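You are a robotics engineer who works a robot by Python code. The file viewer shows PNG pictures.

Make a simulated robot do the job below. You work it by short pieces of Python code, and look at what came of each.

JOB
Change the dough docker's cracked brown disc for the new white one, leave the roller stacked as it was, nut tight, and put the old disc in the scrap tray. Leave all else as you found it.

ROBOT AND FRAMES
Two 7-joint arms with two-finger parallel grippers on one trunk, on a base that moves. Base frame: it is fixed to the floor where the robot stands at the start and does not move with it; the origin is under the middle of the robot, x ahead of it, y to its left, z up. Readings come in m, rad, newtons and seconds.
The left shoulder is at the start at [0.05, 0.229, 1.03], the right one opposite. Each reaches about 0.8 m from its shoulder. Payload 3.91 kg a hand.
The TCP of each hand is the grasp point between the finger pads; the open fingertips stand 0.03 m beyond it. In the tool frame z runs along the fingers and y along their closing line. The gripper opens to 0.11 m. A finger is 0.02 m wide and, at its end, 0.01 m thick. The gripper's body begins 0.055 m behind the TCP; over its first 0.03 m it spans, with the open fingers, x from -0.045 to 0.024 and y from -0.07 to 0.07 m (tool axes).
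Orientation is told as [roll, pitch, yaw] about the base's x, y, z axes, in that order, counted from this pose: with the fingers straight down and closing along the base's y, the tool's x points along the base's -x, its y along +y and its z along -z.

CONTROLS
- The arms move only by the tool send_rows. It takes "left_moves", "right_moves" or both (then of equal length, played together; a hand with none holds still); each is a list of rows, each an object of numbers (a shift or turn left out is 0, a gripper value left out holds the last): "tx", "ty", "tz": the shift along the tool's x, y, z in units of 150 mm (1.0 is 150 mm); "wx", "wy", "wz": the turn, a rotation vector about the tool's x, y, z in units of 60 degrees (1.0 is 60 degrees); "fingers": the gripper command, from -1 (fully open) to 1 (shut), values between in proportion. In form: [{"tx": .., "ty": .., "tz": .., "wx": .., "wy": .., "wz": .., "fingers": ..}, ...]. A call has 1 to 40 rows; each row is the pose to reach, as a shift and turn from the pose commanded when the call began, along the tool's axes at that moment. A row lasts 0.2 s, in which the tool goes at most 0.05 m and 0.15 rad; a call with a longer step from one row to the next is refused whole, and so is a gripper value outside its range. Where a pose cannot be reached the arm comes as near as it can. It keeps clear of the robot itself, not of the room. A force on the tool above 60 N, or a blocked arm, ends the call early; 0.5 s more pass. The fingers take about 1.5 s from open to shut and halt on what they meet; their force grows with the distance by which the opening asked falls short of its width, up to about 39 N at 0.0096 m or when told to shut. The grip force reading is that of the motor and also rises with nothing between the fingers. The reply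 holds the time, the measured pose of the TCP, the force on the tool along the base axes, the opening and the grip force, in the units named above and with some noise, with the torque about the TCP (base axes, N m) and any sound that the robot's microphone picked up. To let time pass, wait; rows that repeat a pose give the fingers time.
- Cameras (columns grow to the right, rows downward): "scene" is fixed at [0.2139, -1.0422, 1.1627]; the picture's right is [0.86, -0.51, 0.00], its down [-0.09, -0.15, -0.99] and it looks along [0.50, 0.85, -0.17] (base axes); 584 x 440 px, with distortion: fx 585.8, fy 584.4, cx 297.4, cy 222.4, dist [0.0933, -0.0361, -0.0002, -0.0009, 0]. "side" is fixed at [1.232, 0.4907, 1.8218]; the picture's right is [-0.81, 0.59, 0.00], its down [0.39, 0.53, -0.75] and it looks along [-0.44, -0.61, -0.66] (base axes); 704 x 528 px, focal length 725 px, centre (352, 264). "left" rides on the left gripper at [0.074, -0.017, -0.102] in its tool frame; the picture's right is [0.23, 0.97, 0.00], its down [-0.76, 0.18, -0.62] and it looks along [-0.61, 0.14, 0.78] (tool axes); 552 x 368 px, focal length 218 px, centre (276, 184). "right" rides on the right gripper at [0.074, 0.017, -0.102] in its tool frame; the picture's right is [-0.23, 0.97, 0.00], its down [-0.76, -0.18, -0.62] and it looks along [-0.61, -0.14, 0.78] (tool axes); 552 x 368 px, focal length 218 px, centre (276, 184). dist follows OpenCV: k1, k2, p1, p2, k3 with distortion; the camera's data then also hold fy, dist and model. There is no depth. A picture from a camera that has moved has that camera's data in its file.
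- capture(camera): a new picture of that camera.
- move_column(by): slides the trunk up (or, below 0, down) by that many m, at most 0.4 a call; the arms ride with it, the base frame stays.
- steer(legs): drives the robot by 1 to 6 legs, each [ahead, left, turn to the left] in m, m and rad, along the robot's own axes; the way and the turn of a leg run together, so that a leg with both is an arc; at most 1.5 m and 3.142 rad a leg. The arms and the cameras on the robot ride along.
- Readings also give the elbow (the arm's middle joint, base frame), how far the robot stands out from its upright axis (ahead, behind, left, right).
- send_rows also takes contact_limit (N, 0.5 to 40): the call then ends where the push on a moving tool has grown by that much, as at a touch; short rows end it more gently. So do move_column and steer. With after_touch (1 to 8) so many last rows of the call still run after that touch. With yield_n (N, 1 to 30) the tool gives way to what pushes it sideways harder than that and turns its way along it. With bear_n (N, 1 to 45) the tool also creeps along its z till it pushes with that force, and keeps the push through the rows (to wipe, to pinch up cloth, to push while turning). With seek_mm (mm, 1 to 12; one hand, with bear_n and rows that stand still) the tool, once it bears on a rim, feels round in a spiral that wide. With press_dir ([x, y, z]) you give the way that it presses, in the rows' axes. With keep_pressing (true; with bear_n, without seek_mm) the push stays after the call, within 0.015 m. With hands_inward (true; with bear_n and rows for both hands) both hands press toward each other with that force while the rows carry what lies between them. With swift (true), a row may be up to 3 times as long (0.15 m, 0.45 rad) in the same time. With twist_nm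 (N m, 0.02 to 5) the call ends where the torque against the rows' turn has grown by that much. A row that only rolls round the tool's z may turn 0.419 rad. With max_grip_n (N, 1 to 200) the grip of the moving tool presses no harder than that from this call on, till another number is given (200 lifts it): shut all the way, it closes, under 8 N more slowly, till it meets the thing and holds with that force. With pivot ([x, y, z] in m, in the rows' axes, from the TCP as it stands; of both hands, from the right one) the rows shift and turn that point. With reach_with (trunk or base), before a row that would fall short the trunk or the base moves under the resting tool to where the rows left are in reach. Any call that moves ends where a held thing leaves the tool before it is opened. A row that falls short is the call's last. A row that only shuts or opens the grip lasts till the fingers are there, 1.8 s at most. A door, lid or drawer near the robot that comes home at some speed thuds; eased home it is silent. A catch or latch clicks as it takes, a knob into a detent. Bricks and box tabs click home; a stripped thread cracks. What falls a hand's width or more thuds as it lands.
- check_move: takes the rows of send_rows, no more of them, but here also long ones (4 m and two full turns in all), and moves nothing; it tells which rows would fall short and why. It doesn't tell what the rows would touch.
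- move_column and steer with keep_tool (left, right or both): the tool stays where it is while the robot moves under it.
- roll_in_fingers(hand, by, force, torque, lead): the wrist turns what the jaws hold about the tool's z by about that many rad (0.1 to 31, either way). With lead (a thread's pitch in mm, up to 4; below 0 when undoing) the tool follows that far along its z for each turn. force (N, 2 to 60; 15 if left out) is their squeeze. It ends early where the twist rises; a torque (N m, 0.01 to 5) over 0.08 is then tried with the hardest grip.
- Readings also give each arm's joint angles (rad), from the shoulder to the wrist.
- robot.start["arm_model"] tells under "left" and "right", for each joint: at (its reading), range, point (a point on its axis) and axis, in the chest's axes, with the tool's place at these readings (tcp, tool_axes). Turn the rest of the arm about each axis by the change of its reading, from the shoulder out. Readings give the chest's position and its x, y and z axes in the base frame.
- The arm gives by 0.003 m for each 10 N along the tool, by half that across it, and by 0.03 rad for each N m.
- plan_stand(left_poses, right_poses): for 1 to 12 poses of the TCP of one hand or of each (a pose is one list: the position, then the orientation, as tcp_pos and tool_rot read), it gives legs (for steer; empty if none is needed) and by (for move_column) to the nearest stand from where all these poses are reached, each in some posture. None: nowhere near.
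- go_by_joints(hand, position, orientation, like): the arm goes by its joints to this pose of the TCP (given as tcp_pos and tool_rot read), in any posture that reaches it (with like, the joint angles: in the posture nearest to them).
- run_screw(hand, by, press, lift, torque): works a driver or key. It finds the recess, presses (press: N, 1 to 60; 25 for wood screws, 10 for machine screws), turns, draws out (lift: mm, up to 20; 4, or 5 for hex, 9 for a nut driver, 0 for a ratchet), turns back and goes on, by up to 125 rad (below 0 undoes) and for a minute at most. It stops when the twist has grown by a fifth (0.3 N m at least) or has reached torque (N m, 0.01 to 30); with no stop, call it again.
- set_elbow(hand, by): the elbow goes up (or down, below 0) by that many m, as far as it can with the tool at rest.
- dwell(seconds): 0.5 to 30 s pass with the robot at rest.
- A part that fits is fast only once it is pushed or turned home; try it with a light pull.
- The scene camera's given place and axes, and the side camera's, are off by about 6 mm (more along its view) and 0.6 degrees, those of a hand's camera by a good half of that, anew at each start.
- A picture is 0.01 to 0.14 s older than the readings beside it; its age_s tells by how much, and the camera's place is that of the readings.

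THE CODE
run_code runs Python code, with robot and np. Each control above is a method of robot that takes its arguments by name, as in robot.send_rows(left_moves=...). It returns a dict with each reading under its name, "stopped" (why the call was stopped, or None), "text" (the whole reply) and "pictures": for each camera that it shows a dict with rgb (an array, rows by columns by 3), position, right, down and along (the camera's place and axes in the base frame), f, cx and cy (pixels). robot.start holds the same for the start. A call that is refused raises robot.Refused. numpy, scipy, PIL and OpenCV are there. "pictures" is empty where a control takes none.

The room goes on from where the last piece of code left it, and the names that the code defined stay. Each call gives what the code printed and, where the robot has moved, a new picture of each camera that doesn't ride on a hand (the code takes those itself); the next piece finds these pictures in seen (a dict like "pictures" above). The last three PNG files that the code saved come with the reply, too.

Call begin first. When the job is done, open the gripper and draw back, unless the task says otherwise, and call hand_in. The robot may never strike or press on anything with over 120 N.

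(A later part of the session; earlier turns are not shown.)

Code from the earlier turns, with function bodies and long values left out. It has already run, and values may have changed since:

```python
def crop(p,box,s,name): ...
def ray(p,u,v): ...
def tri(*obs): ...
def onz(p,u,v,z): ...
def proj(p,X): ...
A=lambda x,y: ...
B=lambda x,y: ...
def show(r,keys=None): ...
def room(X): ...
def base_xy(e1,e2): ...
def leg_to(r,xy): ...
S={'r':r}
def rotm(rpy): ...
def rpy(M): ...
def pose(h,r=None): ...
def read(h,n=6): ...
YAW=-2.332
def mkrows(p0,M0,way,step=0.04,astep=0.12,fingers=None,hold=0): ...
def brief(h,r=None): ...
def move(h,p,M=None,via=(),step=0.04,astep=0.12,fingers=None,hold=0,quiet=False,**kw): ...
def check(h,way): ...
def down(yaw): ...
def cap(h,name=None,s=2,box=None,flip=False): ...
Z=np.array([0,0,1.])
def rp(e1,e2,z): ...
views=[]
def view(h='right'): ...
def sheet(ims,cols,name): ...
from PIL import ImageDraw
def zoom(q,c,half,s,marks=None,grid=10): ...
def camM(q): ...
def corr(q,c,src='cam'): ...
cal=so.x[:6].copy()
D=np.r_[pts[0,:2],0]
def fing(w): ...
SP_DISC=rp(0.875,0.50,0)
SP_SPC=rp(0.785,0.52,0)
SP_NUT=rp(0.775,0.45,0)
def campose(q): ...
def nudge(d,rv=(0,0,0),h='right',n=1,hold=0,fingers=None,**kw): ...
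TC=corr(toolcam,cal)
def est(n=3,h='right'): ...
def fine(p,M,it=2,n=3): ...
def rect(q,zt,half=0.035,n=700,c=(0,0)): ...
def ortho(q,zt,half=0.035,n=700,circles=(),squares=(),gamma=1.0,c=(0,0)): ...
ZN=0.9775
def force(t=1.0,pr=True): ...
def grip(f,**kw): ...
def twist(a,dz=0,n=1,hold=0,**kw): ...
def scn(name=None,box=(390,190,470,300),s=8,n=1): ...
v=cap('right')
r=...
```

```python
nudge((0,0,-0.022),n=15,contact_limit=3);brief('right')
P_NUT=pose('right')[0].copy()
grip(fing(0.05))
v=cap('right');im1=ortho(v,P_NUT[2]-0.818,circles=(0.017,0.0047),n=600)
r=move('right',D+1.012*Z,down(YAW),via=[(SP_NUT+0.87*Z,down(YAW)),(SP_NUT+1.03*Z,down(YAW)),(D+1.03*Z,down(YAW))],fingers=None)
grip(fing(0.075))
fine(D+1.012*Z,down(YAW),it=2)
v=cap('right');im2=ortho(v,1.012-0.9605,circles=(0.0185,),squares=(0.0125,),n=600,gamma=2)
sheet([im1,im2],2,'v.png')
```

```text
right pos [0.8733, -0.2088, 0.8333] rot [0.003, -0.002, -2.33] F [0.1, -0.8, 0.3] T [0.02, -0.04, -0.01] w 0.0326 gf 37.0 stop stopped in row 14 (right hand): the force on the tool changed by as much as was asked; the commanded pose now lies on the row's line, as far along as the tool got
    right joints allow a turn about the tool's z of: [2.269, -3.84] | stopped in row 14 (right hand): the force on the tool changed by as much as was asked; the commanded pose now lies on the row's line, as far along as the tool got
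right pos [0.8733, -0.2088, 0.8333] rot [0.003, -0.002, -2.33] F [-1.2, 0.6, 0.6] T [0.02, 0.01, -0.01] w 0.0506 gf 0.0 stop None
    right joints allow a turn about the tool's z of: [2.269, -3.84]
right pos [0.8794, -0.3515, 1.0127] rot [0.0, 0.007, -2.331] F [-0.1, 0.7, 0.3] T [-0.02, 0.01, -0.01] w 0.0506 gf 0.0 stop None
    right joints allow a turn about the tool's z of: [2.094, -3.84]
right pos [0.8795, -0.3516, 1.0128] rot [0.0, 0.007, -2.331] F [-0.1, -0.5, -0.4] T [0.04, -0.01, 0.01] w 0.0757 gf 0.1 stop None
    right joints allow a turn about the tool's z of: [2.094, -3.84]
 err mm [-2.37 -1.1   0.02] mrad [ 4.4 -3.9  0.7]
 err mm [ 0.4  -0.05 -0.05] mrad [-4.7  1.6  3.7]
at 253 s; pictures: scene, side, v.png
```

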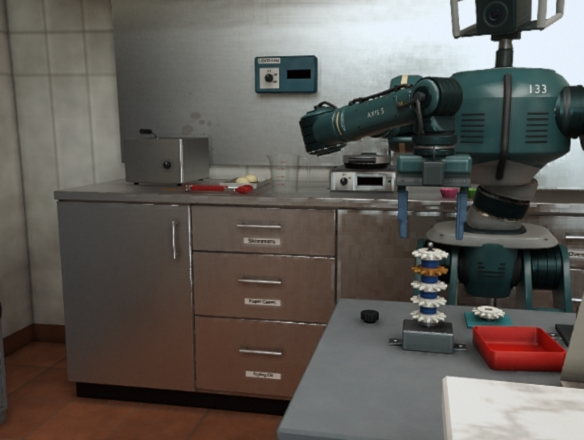

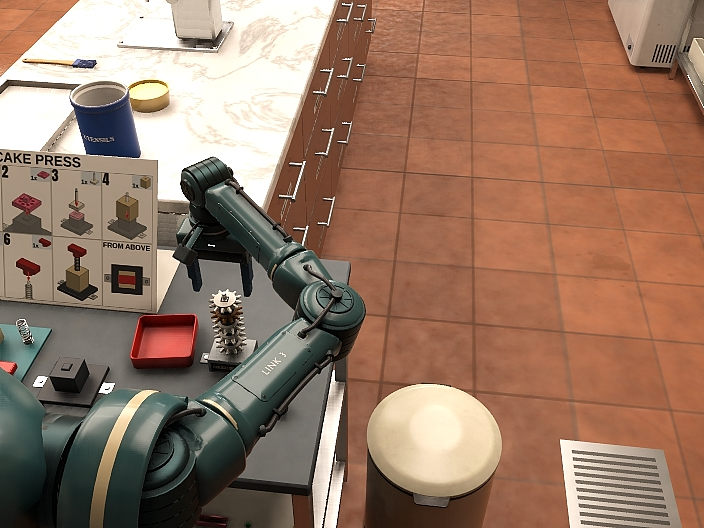

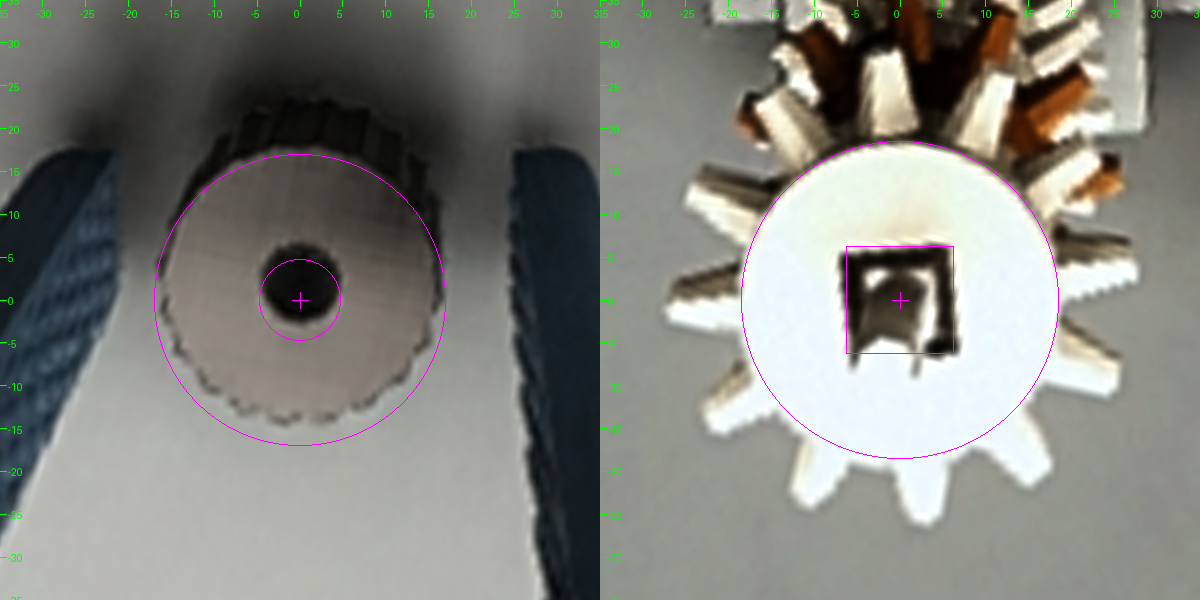

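```python
def discview(q,ztop,th=0,cx=0,cy=0,n=700,gamma=2,half=0.035):
    # th: angle of the disc CCW in the picture; overlay of rim, hole and tooth tips
    im=ortho(q,ztop,half=half,n=n,gamma=gamma);d=ImageDraw.Draw(im);s=n/2/half
    cp=np.array(TC['position'])
    def P_(u,w,z):  # u right (+y), w up (+x)
        X=np.array([w+cx,u+cy,z]);X=cp+(X-cp)*(ztop-cp[2])/(z-cp[2]);return (n/2+X[1]*s,n/2-X[0]*s)
    d.line([P_(0.0185*np.cos(a),0.0185*np.sin(a),ztop) for a in np.linspace(0,2*np.pi,60)],fill=(255,0,255))
    d.line([P_(0.00625*2**.5*np.cos(a+th),0.00625*2**.5*np.sin(a+th),ztop) for a in np.pi/4+np.arange(5)*np.pi/2],fill=(255,0,255))
    for a in th+np.arange(12)*np.pi/6:
        d.line([P_(0.020*np.cos(a),0.020*np.sin(a),ztop+0.006),P_(0.029*np.cos(a),0.029*np.sin(a),ztop+0.006)],fill=(255,0,0),width=2)
    return im
YG=YAW+np.radians(5.5-15)
r=move('right',D+1.0*Z,down(YG))
fine(D+1.0*Z,down(YG),it=2)
v=cap('right');discview(v,1.0-0.9605,np.radians(15),n=900).save('v.png')
```

```text
right pos [0.8797, -0.3514, 0.9998] rot [-0.004, -0.003, -2.498] F [-0.1, 0.4, 0.2] T [-0.02, -0.03, 0.0] w 0.0757 gf 0.0 stop None
    right joints allow a turn about the tool's z of: [2.094, -4.014]
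 err mm [-1.5  -0.45  0.05] mrad [0.6 5.1 0.4]
 err mm [ 0.69  0.2  -0.67] mrad [1.2 5.4 0.4]
at 256 s; pictures: scene, side, v.png
```

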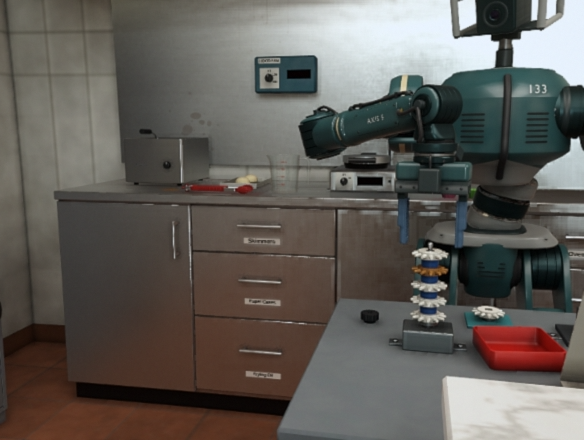

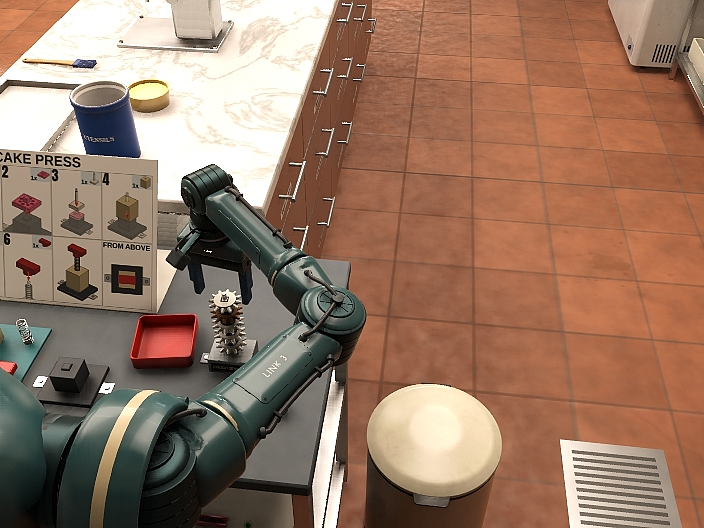

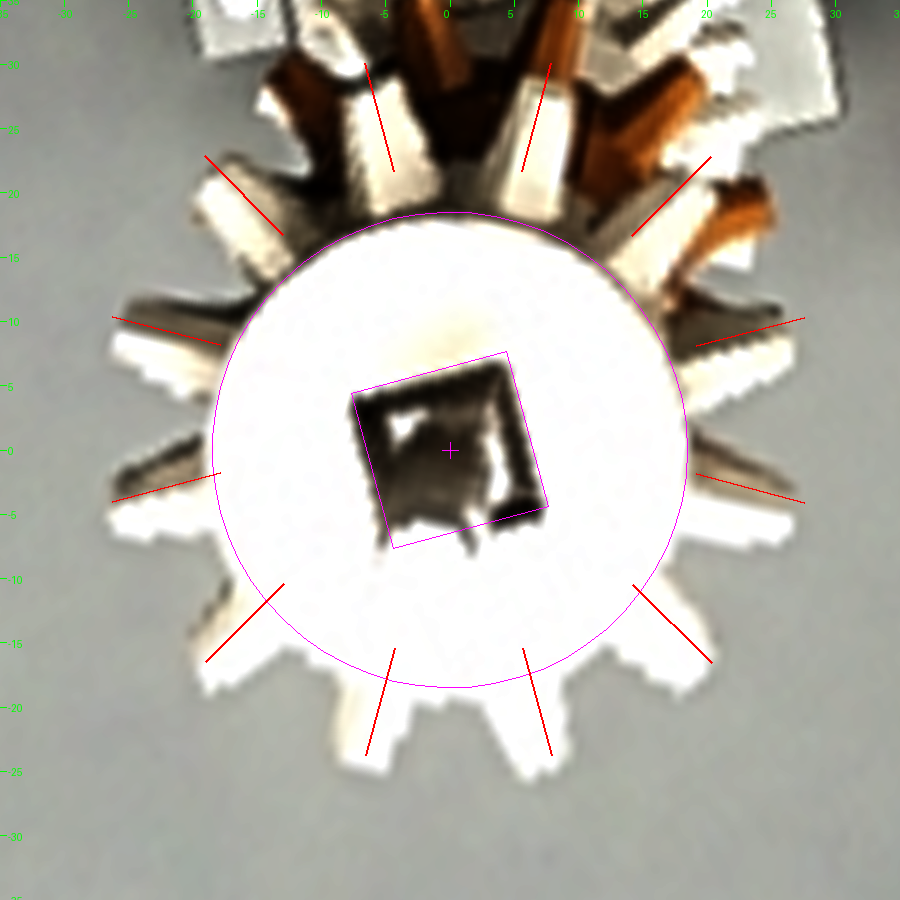

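```python
def tool(d): return pose('right')[1]@np.array(d)
nudge(tool((-0.0004,-0.0002,0))+np.array([0,0,-0.020]),n=8,contact_limit=4);brief('right')
grip(1,max_grip_n=15)
force()
pe,Me=est(3);print(pe-D,rpy(Me))
v=cap('right');vtop_on=v;discview(v,0.980-0.9605,np.radians(15),n=900).save('v.png')
scn('a.png',n=3);
```

```text
right pos [0.8802, -0.3499, 0.98] rot [0.007, 0.0, -2.494] F [0.7, 0.3, -0.8] T [-0.02, 0.02, 0.03] w 0.0757 gf 0.1 stop None
    right joints allow a turn about the tool's z of: [2.094, -4.014]
right pos [0.8804, -0.3506, 0.981] rot [0.007, -0.002, -2.494] F [-0.2, 0.0, -0.6] T [0.0, -0.03, 0.0] w 0.0544 gf 14.8 stop None
    right joints allow a turn about the tool's z of: [2.094, -4.014]
  pos [-7.00e-01  3.00e-01  9.81e+02] rot [0.007, -0.002, -2.494] F base [-0.3 -0.7  0.8] F tool [-0.7  0.4 -0.8] T tool [ 0.006 -0.008  0.02 ] w 0.0546 gf 15.2
[-6.02426625e-04  9.46768466e-05  9.80275366e-01] [ 5.84093438e-03 -1.40279705e-03 -2.49563962e+00]
at 261 s; pictures: scene, side, v.png, a.png
```

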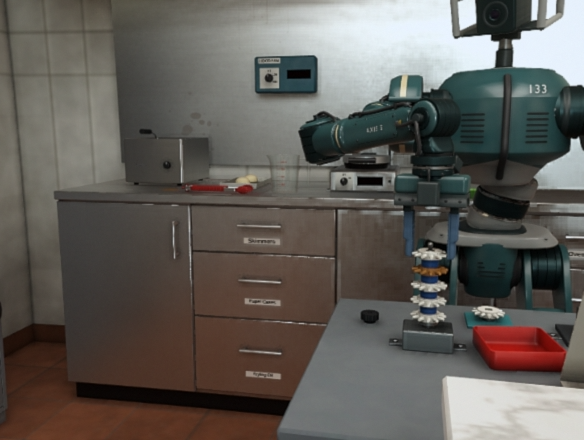

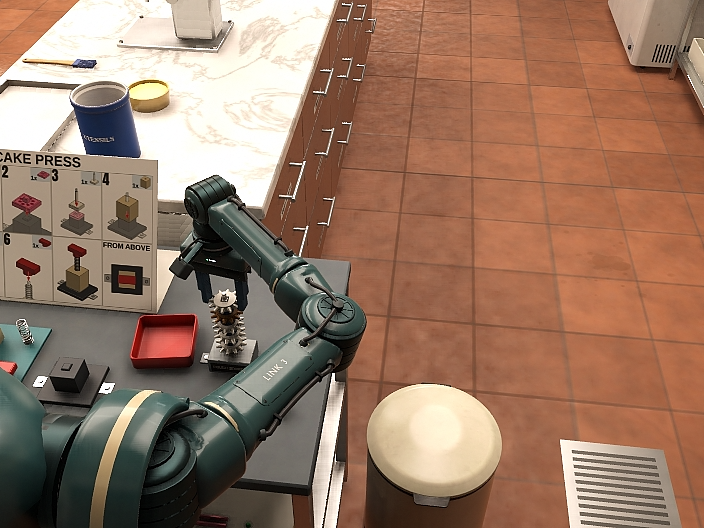

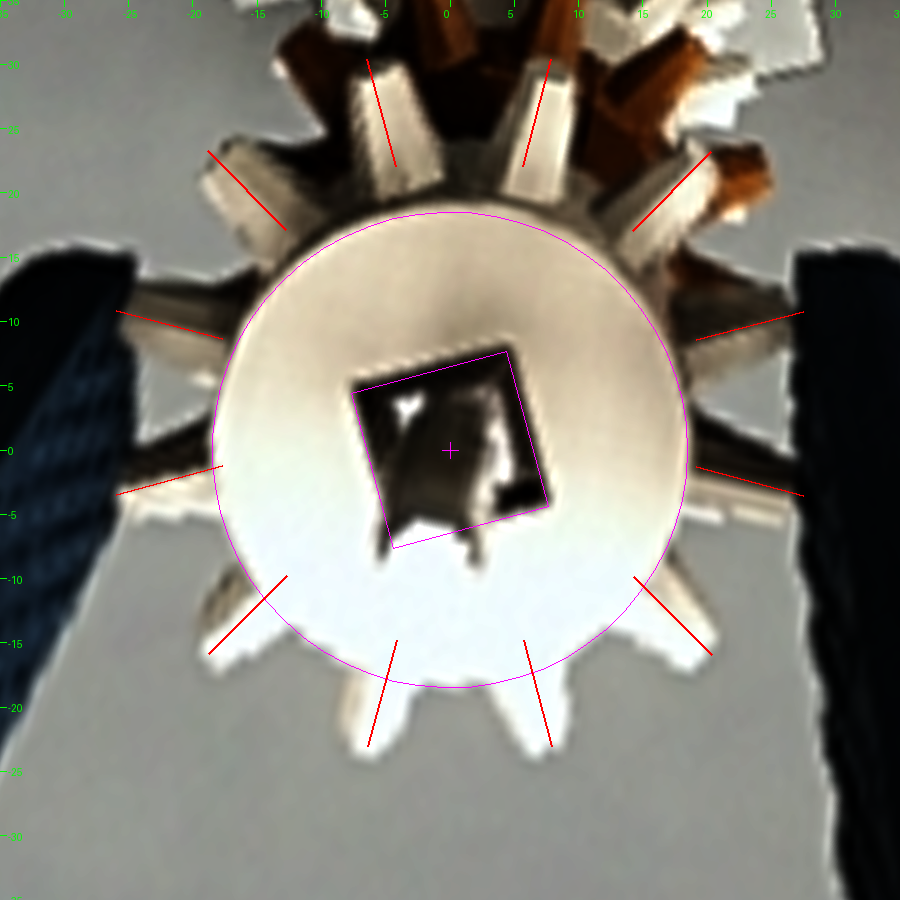

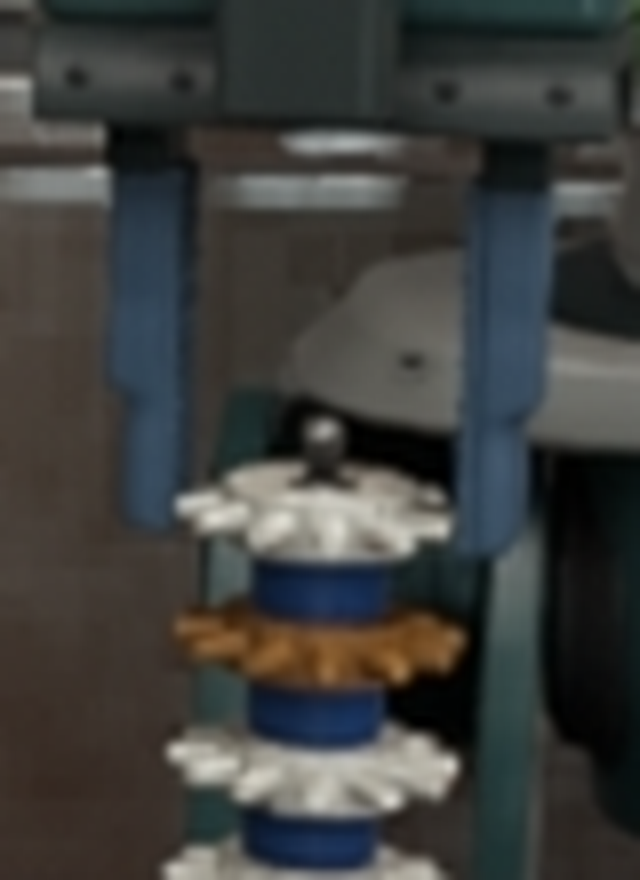

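```python
nudge((0,0,0.04),n=16,contact_limit=6);brief('right')
scn('a.png',n=3)
if S['r']['stopped'] is None:
    vtop=cap('right');im1=discview(vtop,0.980-0.9605,np.radians(15),n=600)
    r=move('right',SP_DISC+0.848*Z,down(YG),via=[(D+1.04*Z,down(YG)),(SP_DISC+1.04*Z,down(YG))],step=0.03)
    fine(SP_DISC+0.842*Z,down(YG),it=1)
    nudge((0,0,-0.016),n=12,contact_limit=3);brief('right')
    P_TOP=pose('right')[0].copy()
    v=cap('right');im2=discview(v,0.980-0.9605,np.radians(15),n=600)
    sheet([im1,im2],2,'v.png')
```

```text
right pos [0.8812, -0.3513, 1.0206] rot [0.007, 0.0, -2.494] F [-0.1, -0.4, 0.7] T [0.0, -0.02, 0.01] w 0.0546 gf 14.4 stop None
    right joints allow a turn about the tool's z of: [1.92, -4.014]
right pos [0.9794, -0.2417, 0.8483] rot [-0.005, 0.003, -2.496] F [0.0, 0.2, -1.0] T [0.01, 0.02, 0.03] w 0.0546 gf 14.2 stop None
    right joints allow a turn about the tool's z of: [1.92, -4.538]
 err mm [ 0.85 -0.43  6.13] mrad [6.2 0.7 0.8]
right pos [0.9772, -0.2409, 0.8302] rot [0.006, 0.0, -2.505] F [0.7, 0.2, 0.1] T [0.0, 0.02, 0.02] w 0.0546 gf 14.6 stop stopped in row 11 (right hand): the force on the tool changed by as much as was asked; the commanded pose now lies on the row's line, as far along as the tool got
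    right joints allow a turn about the tool's z of: [2.094, -4.538] | stopped in row 11 (right hand): the force on the tool changed by as much as was asked; the commanded pose now lies on the row's line, as far along as the tool got
at 271 s; pictures: scene, side, a.png, v.png
```

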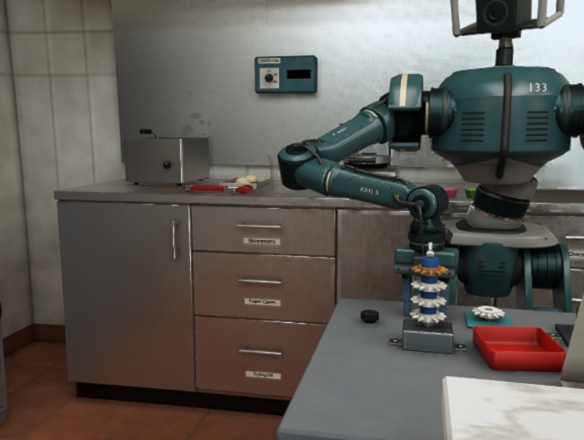

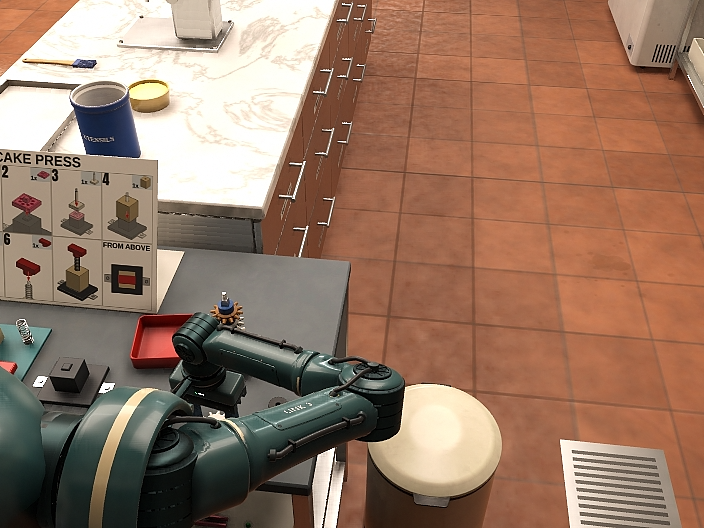

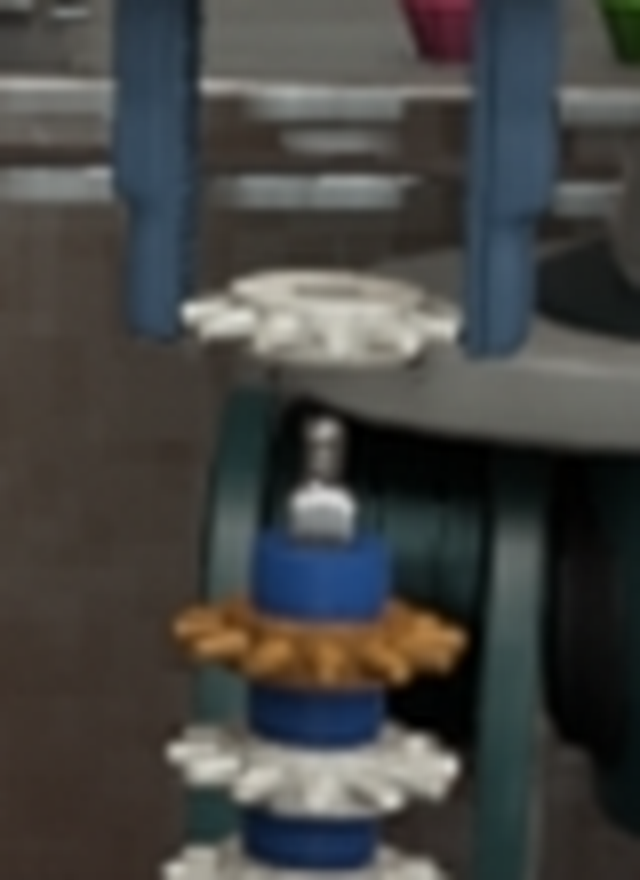

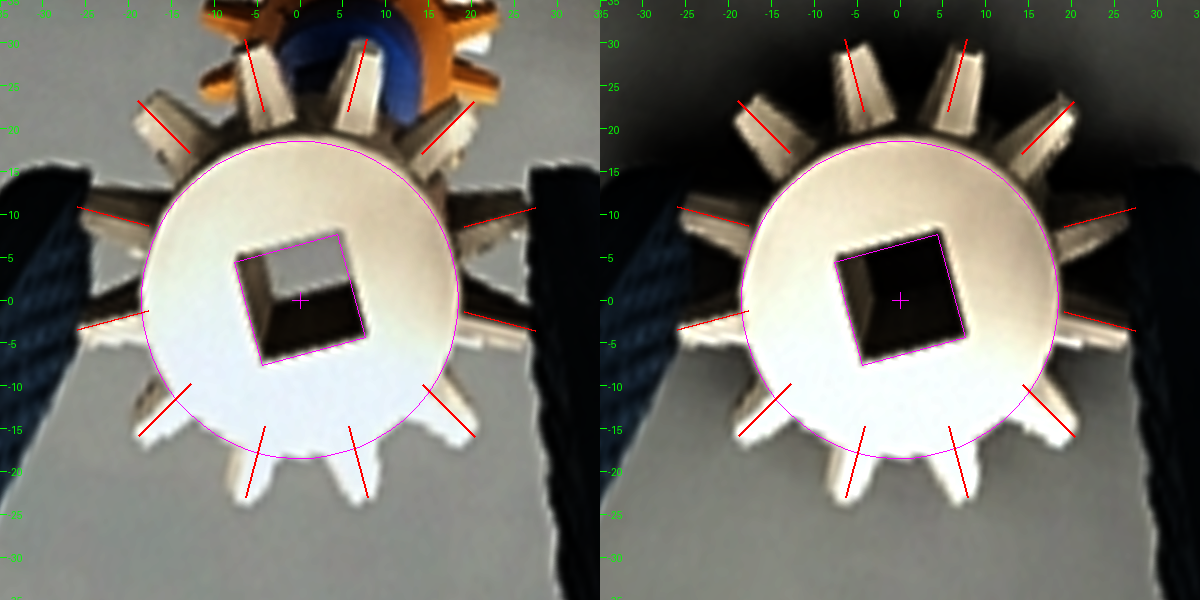

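```python
grip(fing(0.07))
v=cap('right');im1=discview(v,0.980-0.9605,np.radians(15),n=700)
r=move('right',D+1.012*Z,down(YAW),via=[(P_TOP+0.04*Z,down(YG)),(SP_DISC+1.03*Z,down(YG)),(D+1.03*Z,down(YAW))])
grip(fing(0.045))
fine(D+0.99*Z,down(YAW),it=2)
v=cap('right');im2=ortho(v,0.99-0.9495,circles=(0.013,0.008),gamma=0.8)
sheet([im1,im2],2,'v.png')
```

```text
right pos [0.9771, -0.2408, 0.8301] rot [0.006, 0.0, -2.505] F [-0.4, -0.6, 0.4] T [-0.02, 0.01, -0.02] w 0.0703 gf 0.0 stop None
    right joints allow a turn about the tool's z of: [2.094, -4.538]
right pos [0.8816, -0.3508, 1.0137] rot [0.0, -0.001, -2.329] F [0.2, -0.1, -0.3] T [0.01, 0.01, 0.01] w 0.0703 gf 0.2 stop None
    right joints allow a turn about the tool's z of: [2.094, -3.84]
right pos [0.8809, -0.3513, 1.0129] rot [0.0, -0.001, -2.329] F [-0.5, -0.2, 0.2] T [-0.02, 0.03, 0.01] w 0.0453 gf 0.1 stop None
    right joints allow a turn about the tool's z of: [2.094, -3.84]
 err mm [-2.000e-02  1.900e-01  2.255e+01] mrad [-0.8  1.   2.7]
 err mm [ 0.91 -1.62  0.17] mrad [-1.6  1.1  2.6]
at 279 s; pictures: scene, side, v.png
```

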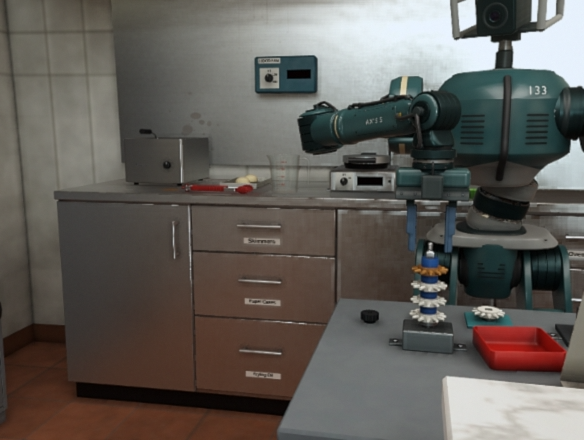

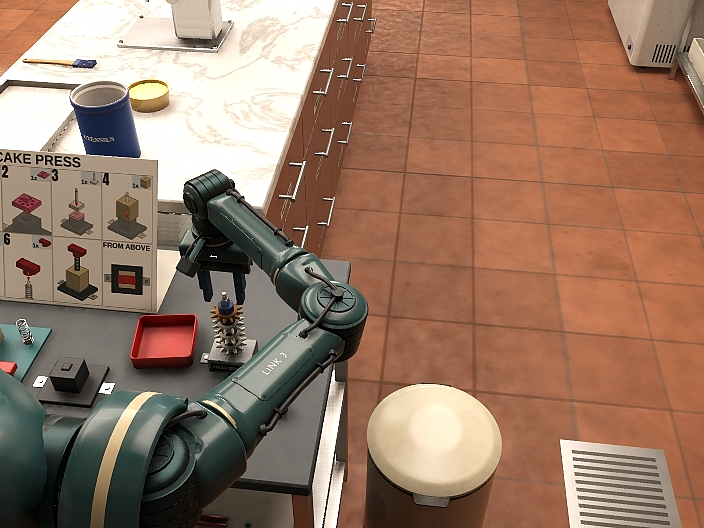

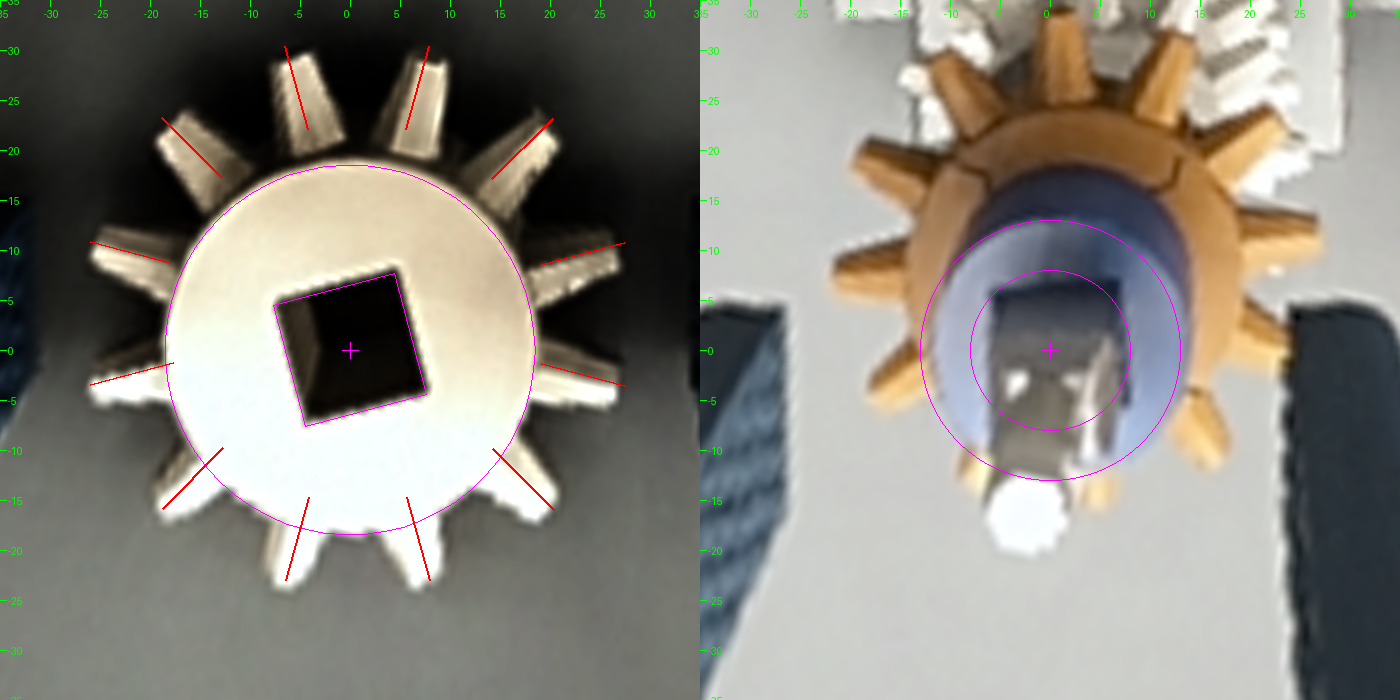

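```python
nudge(tool((0,0.0007,0))+np.array([0,0,-0.0225]),n=10,contact_limit=3);brief('right')
grip(1,max_grip_n=15)
force()
pe,Me=est(3);print(pe-D,rpy(Me))
v=cap('right');vsp_on=v;im1=ortho(v,0.9675-0.9495,circles=(0.0125,),squares=(0.0125,),gamma=0.7,half=0.025)
scn('a.png',n=3);im1.save('v.png')
```

```text
right pos [0.8802, -0.3501, 0.9665] rot [0.0, -0.001, -2.329] F [0.1, 0.2, -0.2] T [0.04, -0.01, -0.01] w 0.0453 gf 0.0 stop None
    right joints allow a turn about the tool's z of: [2.094, -3.84]
right pos [0.8803, -0.3501, 0.9665] rot [0.0, -0.001, -2.329] F [0.2, -0.5, -0.3] T [-0.02, 0.0, 0.04] w 0.0252 gf 13.2 stop None
    right joints allow a turn about the tool's z of: [2.094, -3.84]
  pos [-8.000e-01  8.000e-01  9.665e+02] rot [0.0, -0.001, -2.329] F base [ 0.5 -0.2  0. ] F tool [ 0.2  0.5 -0. ] T tool [-0.     0.014  0.02 ] w 0.0252 gf 12.8
[4.45610353e-04 4.47780817e-04 9.67133321e-01] [ 2.04910679e-04 -5.03779852e-04 -2.32976977e+00]
at 285 s; pictures: scene, side, a.png, v.png
```

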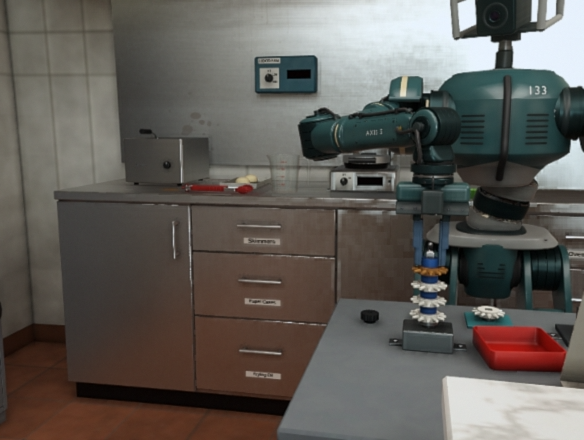

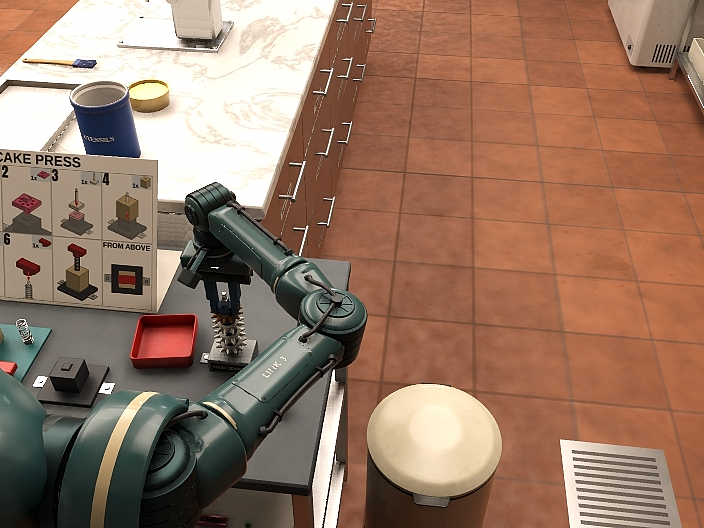

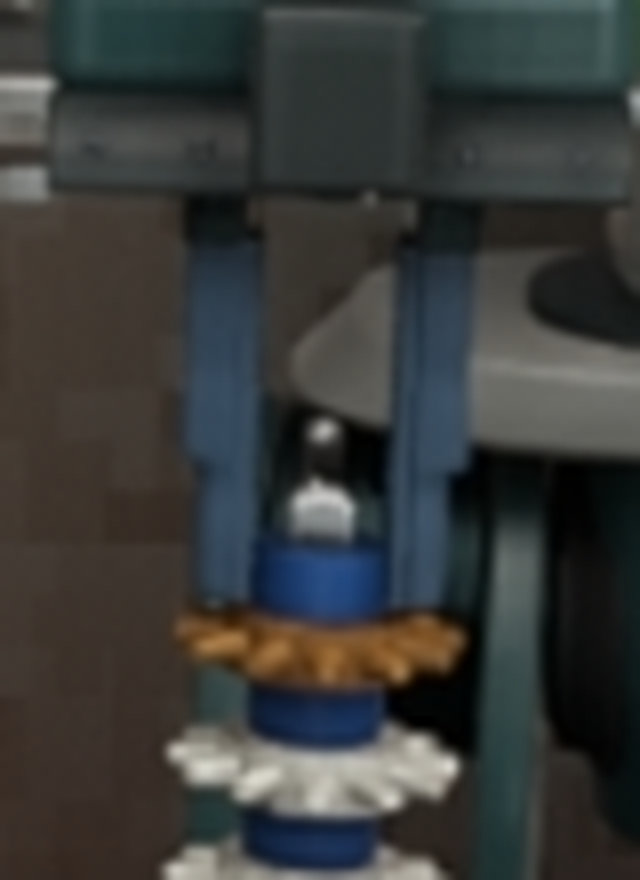

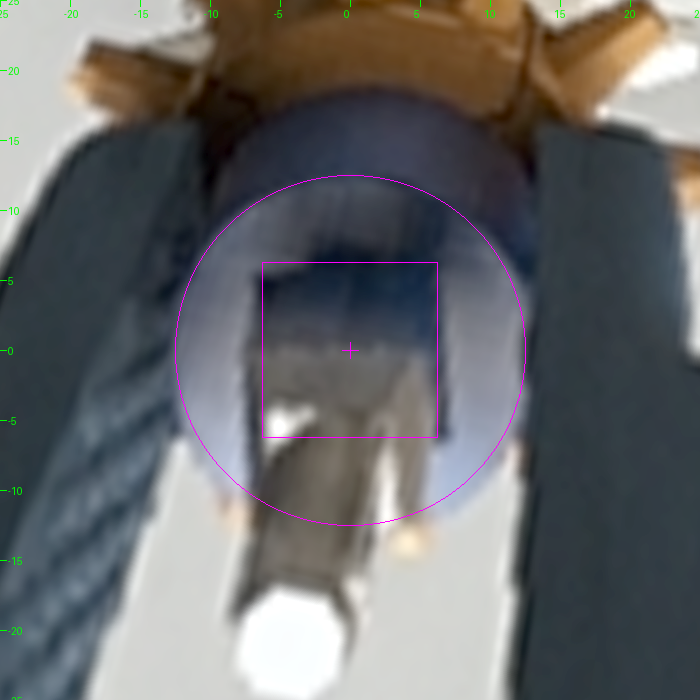

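```python
nudge((0,0,0.055),n=22,contact_limit=6);brief('right')
scn('a.png',n=3)
if S['r']['stopped'] is None:
    vsp=cap('right');im1=ortho(vsp,0.018,circles=(0.0125,),squares=(0.0125,),gamma=0.7,half=0.025,n=600)
    r=move('right',SP_SPC+0.85*Z,down(YAW),via=[(D+1.04*Z,down(YAW)),(SP_SPC+1.04*Z,down(YAW))],step=0.03)
    fine(SP_SPC+0.843*Z,down(YAW),it=1)
    nudge((0,0,-0.016),n=12,contact_limit=3);brief('right')
    P_SPC=pose('right')[0].copy()
    v=cap('right');im2=ortho(v,0.018,circles=(0.0125,),squares=(0.0125,),gamma=0.7,half=0.025,n=600)
    sheet([im1,im2],2,'v.png')
```

```text
right pos [0.8812, -0.3512, 1.0221] rot [0.0, -0.001, -2.329] F [0.2, -0.8, -0.4] T [-0.01, -0.01, -0.02] w 0.0252 gf 12.8 stop None
    right joints allow a turn about the tool's z of: [2.094, -3.84]
right pos [0.9294, -0.1643, 0.8511] rot [-0.001, 0.005, -2.337] F [-0.7, 0.2, -0.9] T [0.0, 0.0, 0.0] w 0.0252 gf 12.9 stop None
    right joints allow a turn about the tool's z of: [1.92, -4.014]
 err mm [1.83 0.74 7.3 ] mrad [ 5.6 -2.3 -6.3]
right pos [0.9278, -0.1648, 0.8316] rot [0.0, -0.003, -2.33] F [-0.1, 0.7, -0.2] T [0.0, -0.02, 0.03] w 0.0253 gf 13.1 stop stopped in row 12 (right hand): the force on the tool changed by as much as was asked; the commanded pose now lies on the row's line, as far along as the tool got
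    right joints allow a turn about the tool's z of: [2.094, -4.014] | stopped in row 12 (right hand): the force on the tool changed by as much as was asked; the commanded pose now lies on the row's line, as far along as the tool got
at 297 s; pictures: scene, side, a.png, v.png
```

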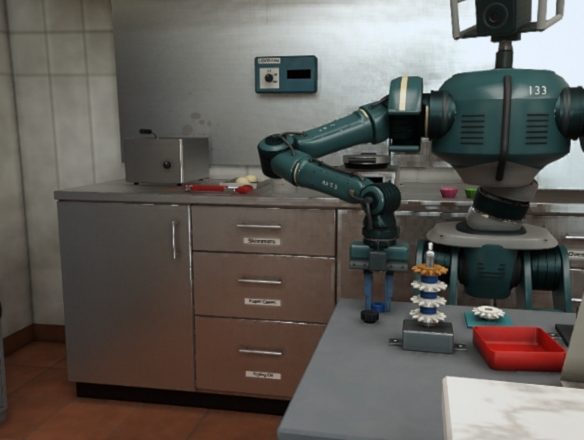

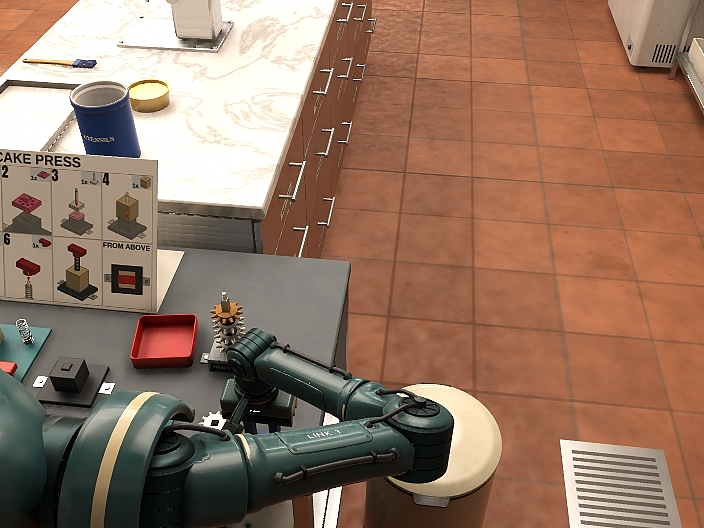

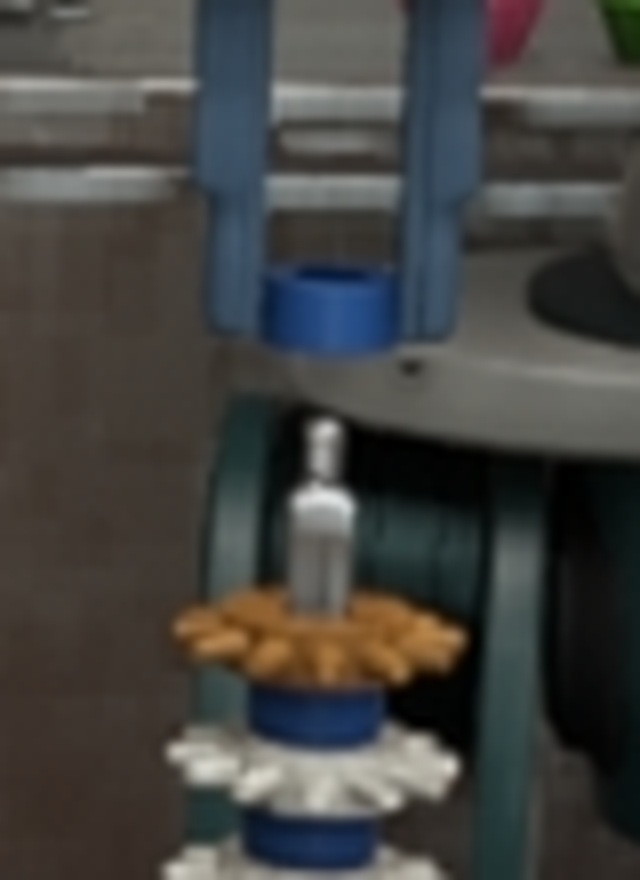

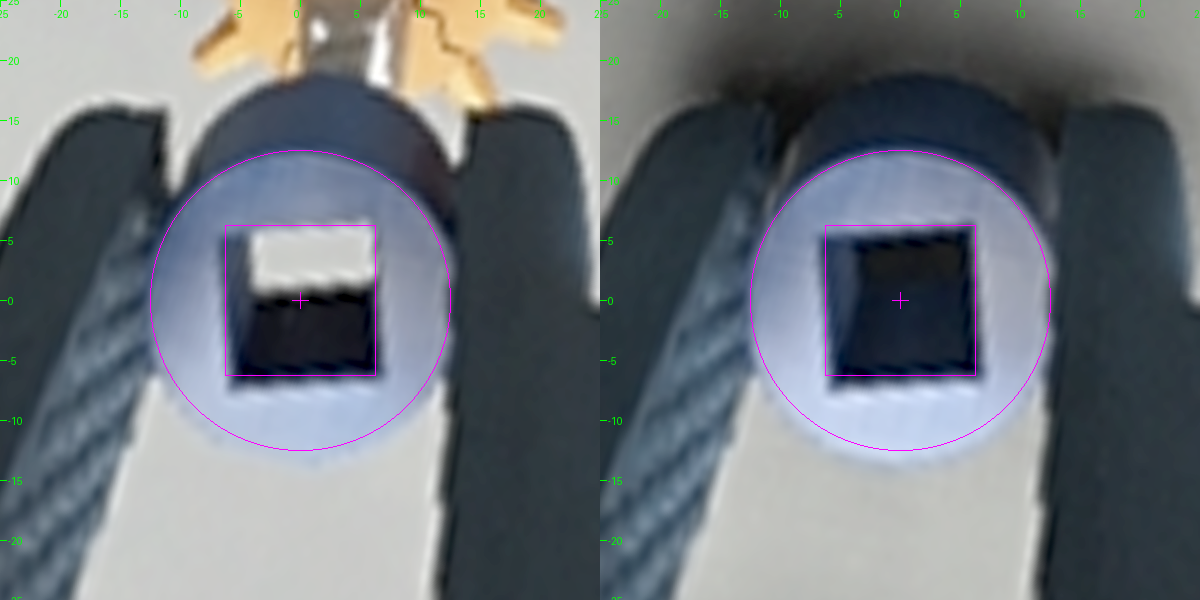

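```python
grip(fing(0.042))
v=cap('right');im1=ortho(v,0.018,circles=(0.0125,),squares=(0.0125,),gamma=0.7,half=0.025,n=700)
YB=YAW+np.radians(4-15)
r=move('right',D+1.012*Z,down(YB),via=[(P_SPC+0.04*Z,down(YAW)),(SP_SPC+1.03*Z,down(YAW)),(D+1.03*Z,down(YB))])
grip(fing(0.072))
fine(D+0.975*Z,down(YB),it=3)
v=cap('right');im2=discview(v,0.975-0.9355,np.radians(15),gamma=1)
sheet([im1,im2],2,'v.png')
```

```text
right pos [0.9278, -0.1647, 0.8315] rot [0.0, -0.001, -2.33] F [-0.6, 0.9, -0.1] T [0.02, -0.02, -0.02] w 0.0423 gf 0.1 stop None
    right joints allow a turn about the tool's z of: [2.094, -4.014]
right pos [0.8808, -0.35, 1.0122] rot [0.002, 0.0, -2.52] F [0.4, 0.2, -0.1] T [0.01, 0.02, -0.01] w 0.0423 gf 0.0 stop None
    right joints allow a turn about the tool's z of: [1.92, -4.014]
right pos [0.881, -0.3501, 1.0122] rot [0.002, -0.002, -2.52] F [-0.5, -1.1, 0.5] T [-0.04, 0.02, 0.03] w 0.0724 gf 0.1 stop None
    right joints allow a turn about the tool's z of: [1.92, -4.014]
 err mm [-0.51  0.73 36.99] mrad [-3.  -0.8  3.7]
 err mm [ 0.38 -1.12  0.01] mrad [ 0.7  2.7 -2.1]
 err mm [-1.43  0.19  0.44] mrad [ 1.4  2.6 -1.3]
at 305 s; pictures: scene, side, v.png
```

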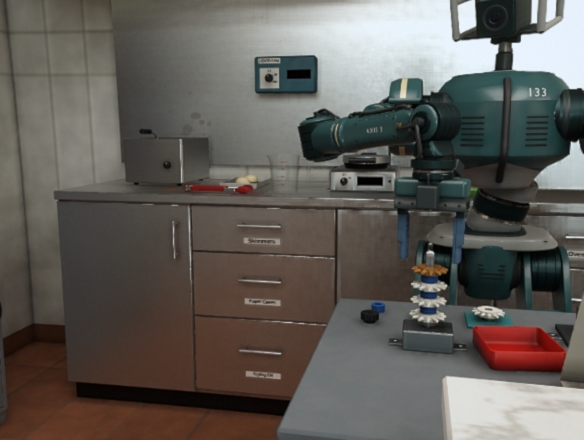

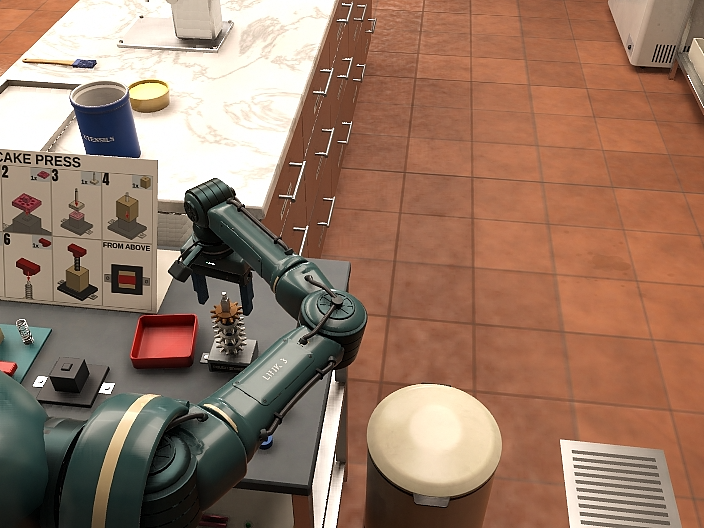

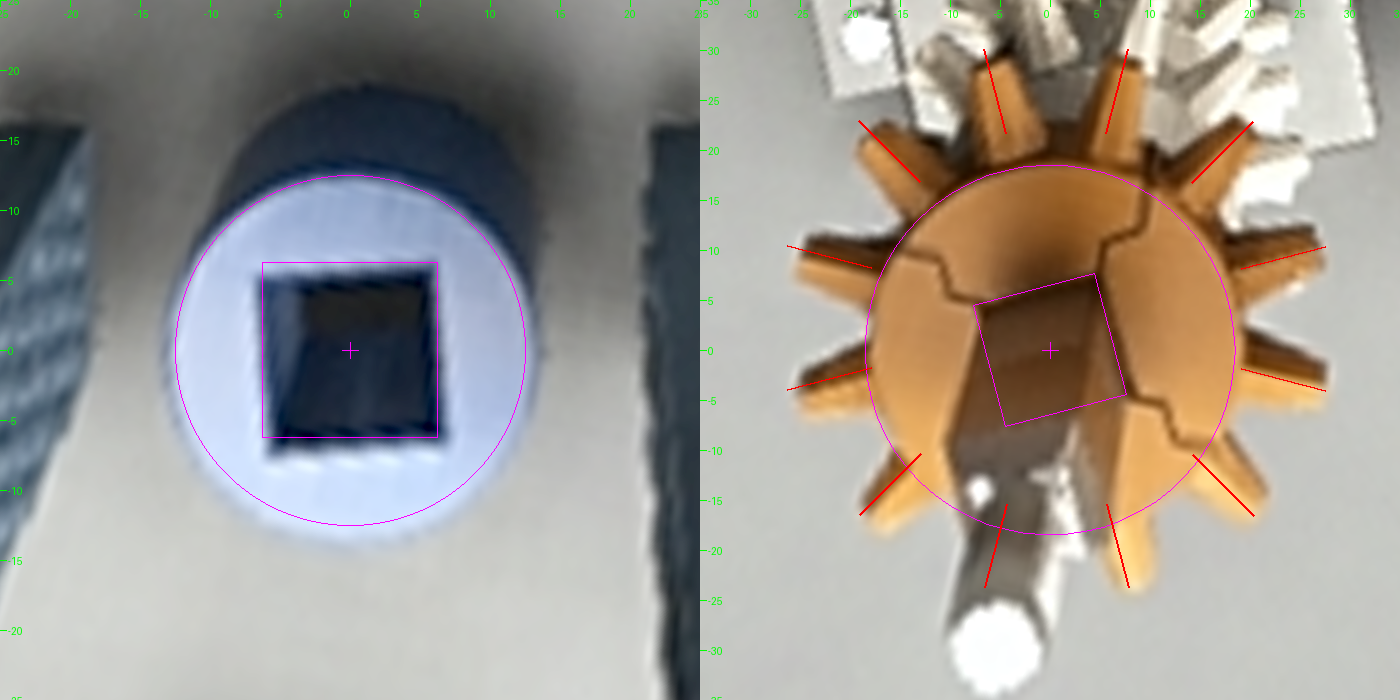

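```python
nudge(tool((0,0.0004,0))+np.array([0,0,-0.020]),n=8,contact_limit=3);brief('right')
grip(1,max_grip_n=12)
force()
pe,Me=est(3);print(pe-D,rpy(Me))
v=cap('right');vbr_on=v;im1=discview(v,0.955-0.9355,np.radians(15),gamma=1,n=600)
nudge((0,0,0.066),n=26,contact_limit=6);brief('right')
scn('a.png',n=3)
v=cap('right');im2=discview(v,0.955-0.9355,np.radians(15),gamma=1,n=600)
sheet([im1,im2],2,'v.png')
for px in [(338,45),(432,4),(430,88),(348,122)]:
    print(room(onz(corr(views[0],cal),*px,0.828)))
```

```text
right pos [0.8811, -0.3502, 0.9545] rot [-0.003, -0.002, -2.525] F [0.6, 0.0, 0.2] T [0.02, -0.01, -0.03] w 0.0724 gf 0.1 stop None
    right joints allow a turn about the tool's z of: [1.92, -4.014]
right pos [0.8814, -0.35, 0.9545] rot [0.001, 0.002, -2.526] F [-0.3, -0.1, 0.4] T [0.02, 0.0, 0.02] w 0.0547 gf 9.7 stop None
    right joints allow a turn about the tool's z of: [1.92, -4.014]
  pos [2.000e-01 9.000e-01 9.545e+02] rot [0.001, 0.002, -2.526] F base [0.  0.2 0.5] F tool [ 0.1 -0.2 -0.5] T tool [ 0.014 -0.002 -0.02 ] w 0.0547 gf 8.9
[-1.55505978e-04  3.99792053e-04  9.54801591e-01] [ 1.88995672e-03  1.69299524e-03 -2.52662434e+00]
right pos [0.8813, -0.3521, 1.021] rot [0.001, 0.002, -2.526] F [-0.3, -0.6, 0.3] T [0.0, 0.04, 0.02] w 0.0547 gf 9.4 stop None
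    right joints allow a turn about the tool's z of: [1.92, -4.014]
[0.958 0.382 0.828]
[1.058 0.398 0.828]
[1.074 0.306 0.828]
[0.967 0.282 0.828]
at 317 s; pictures: scene, side, a.png, v.png
```

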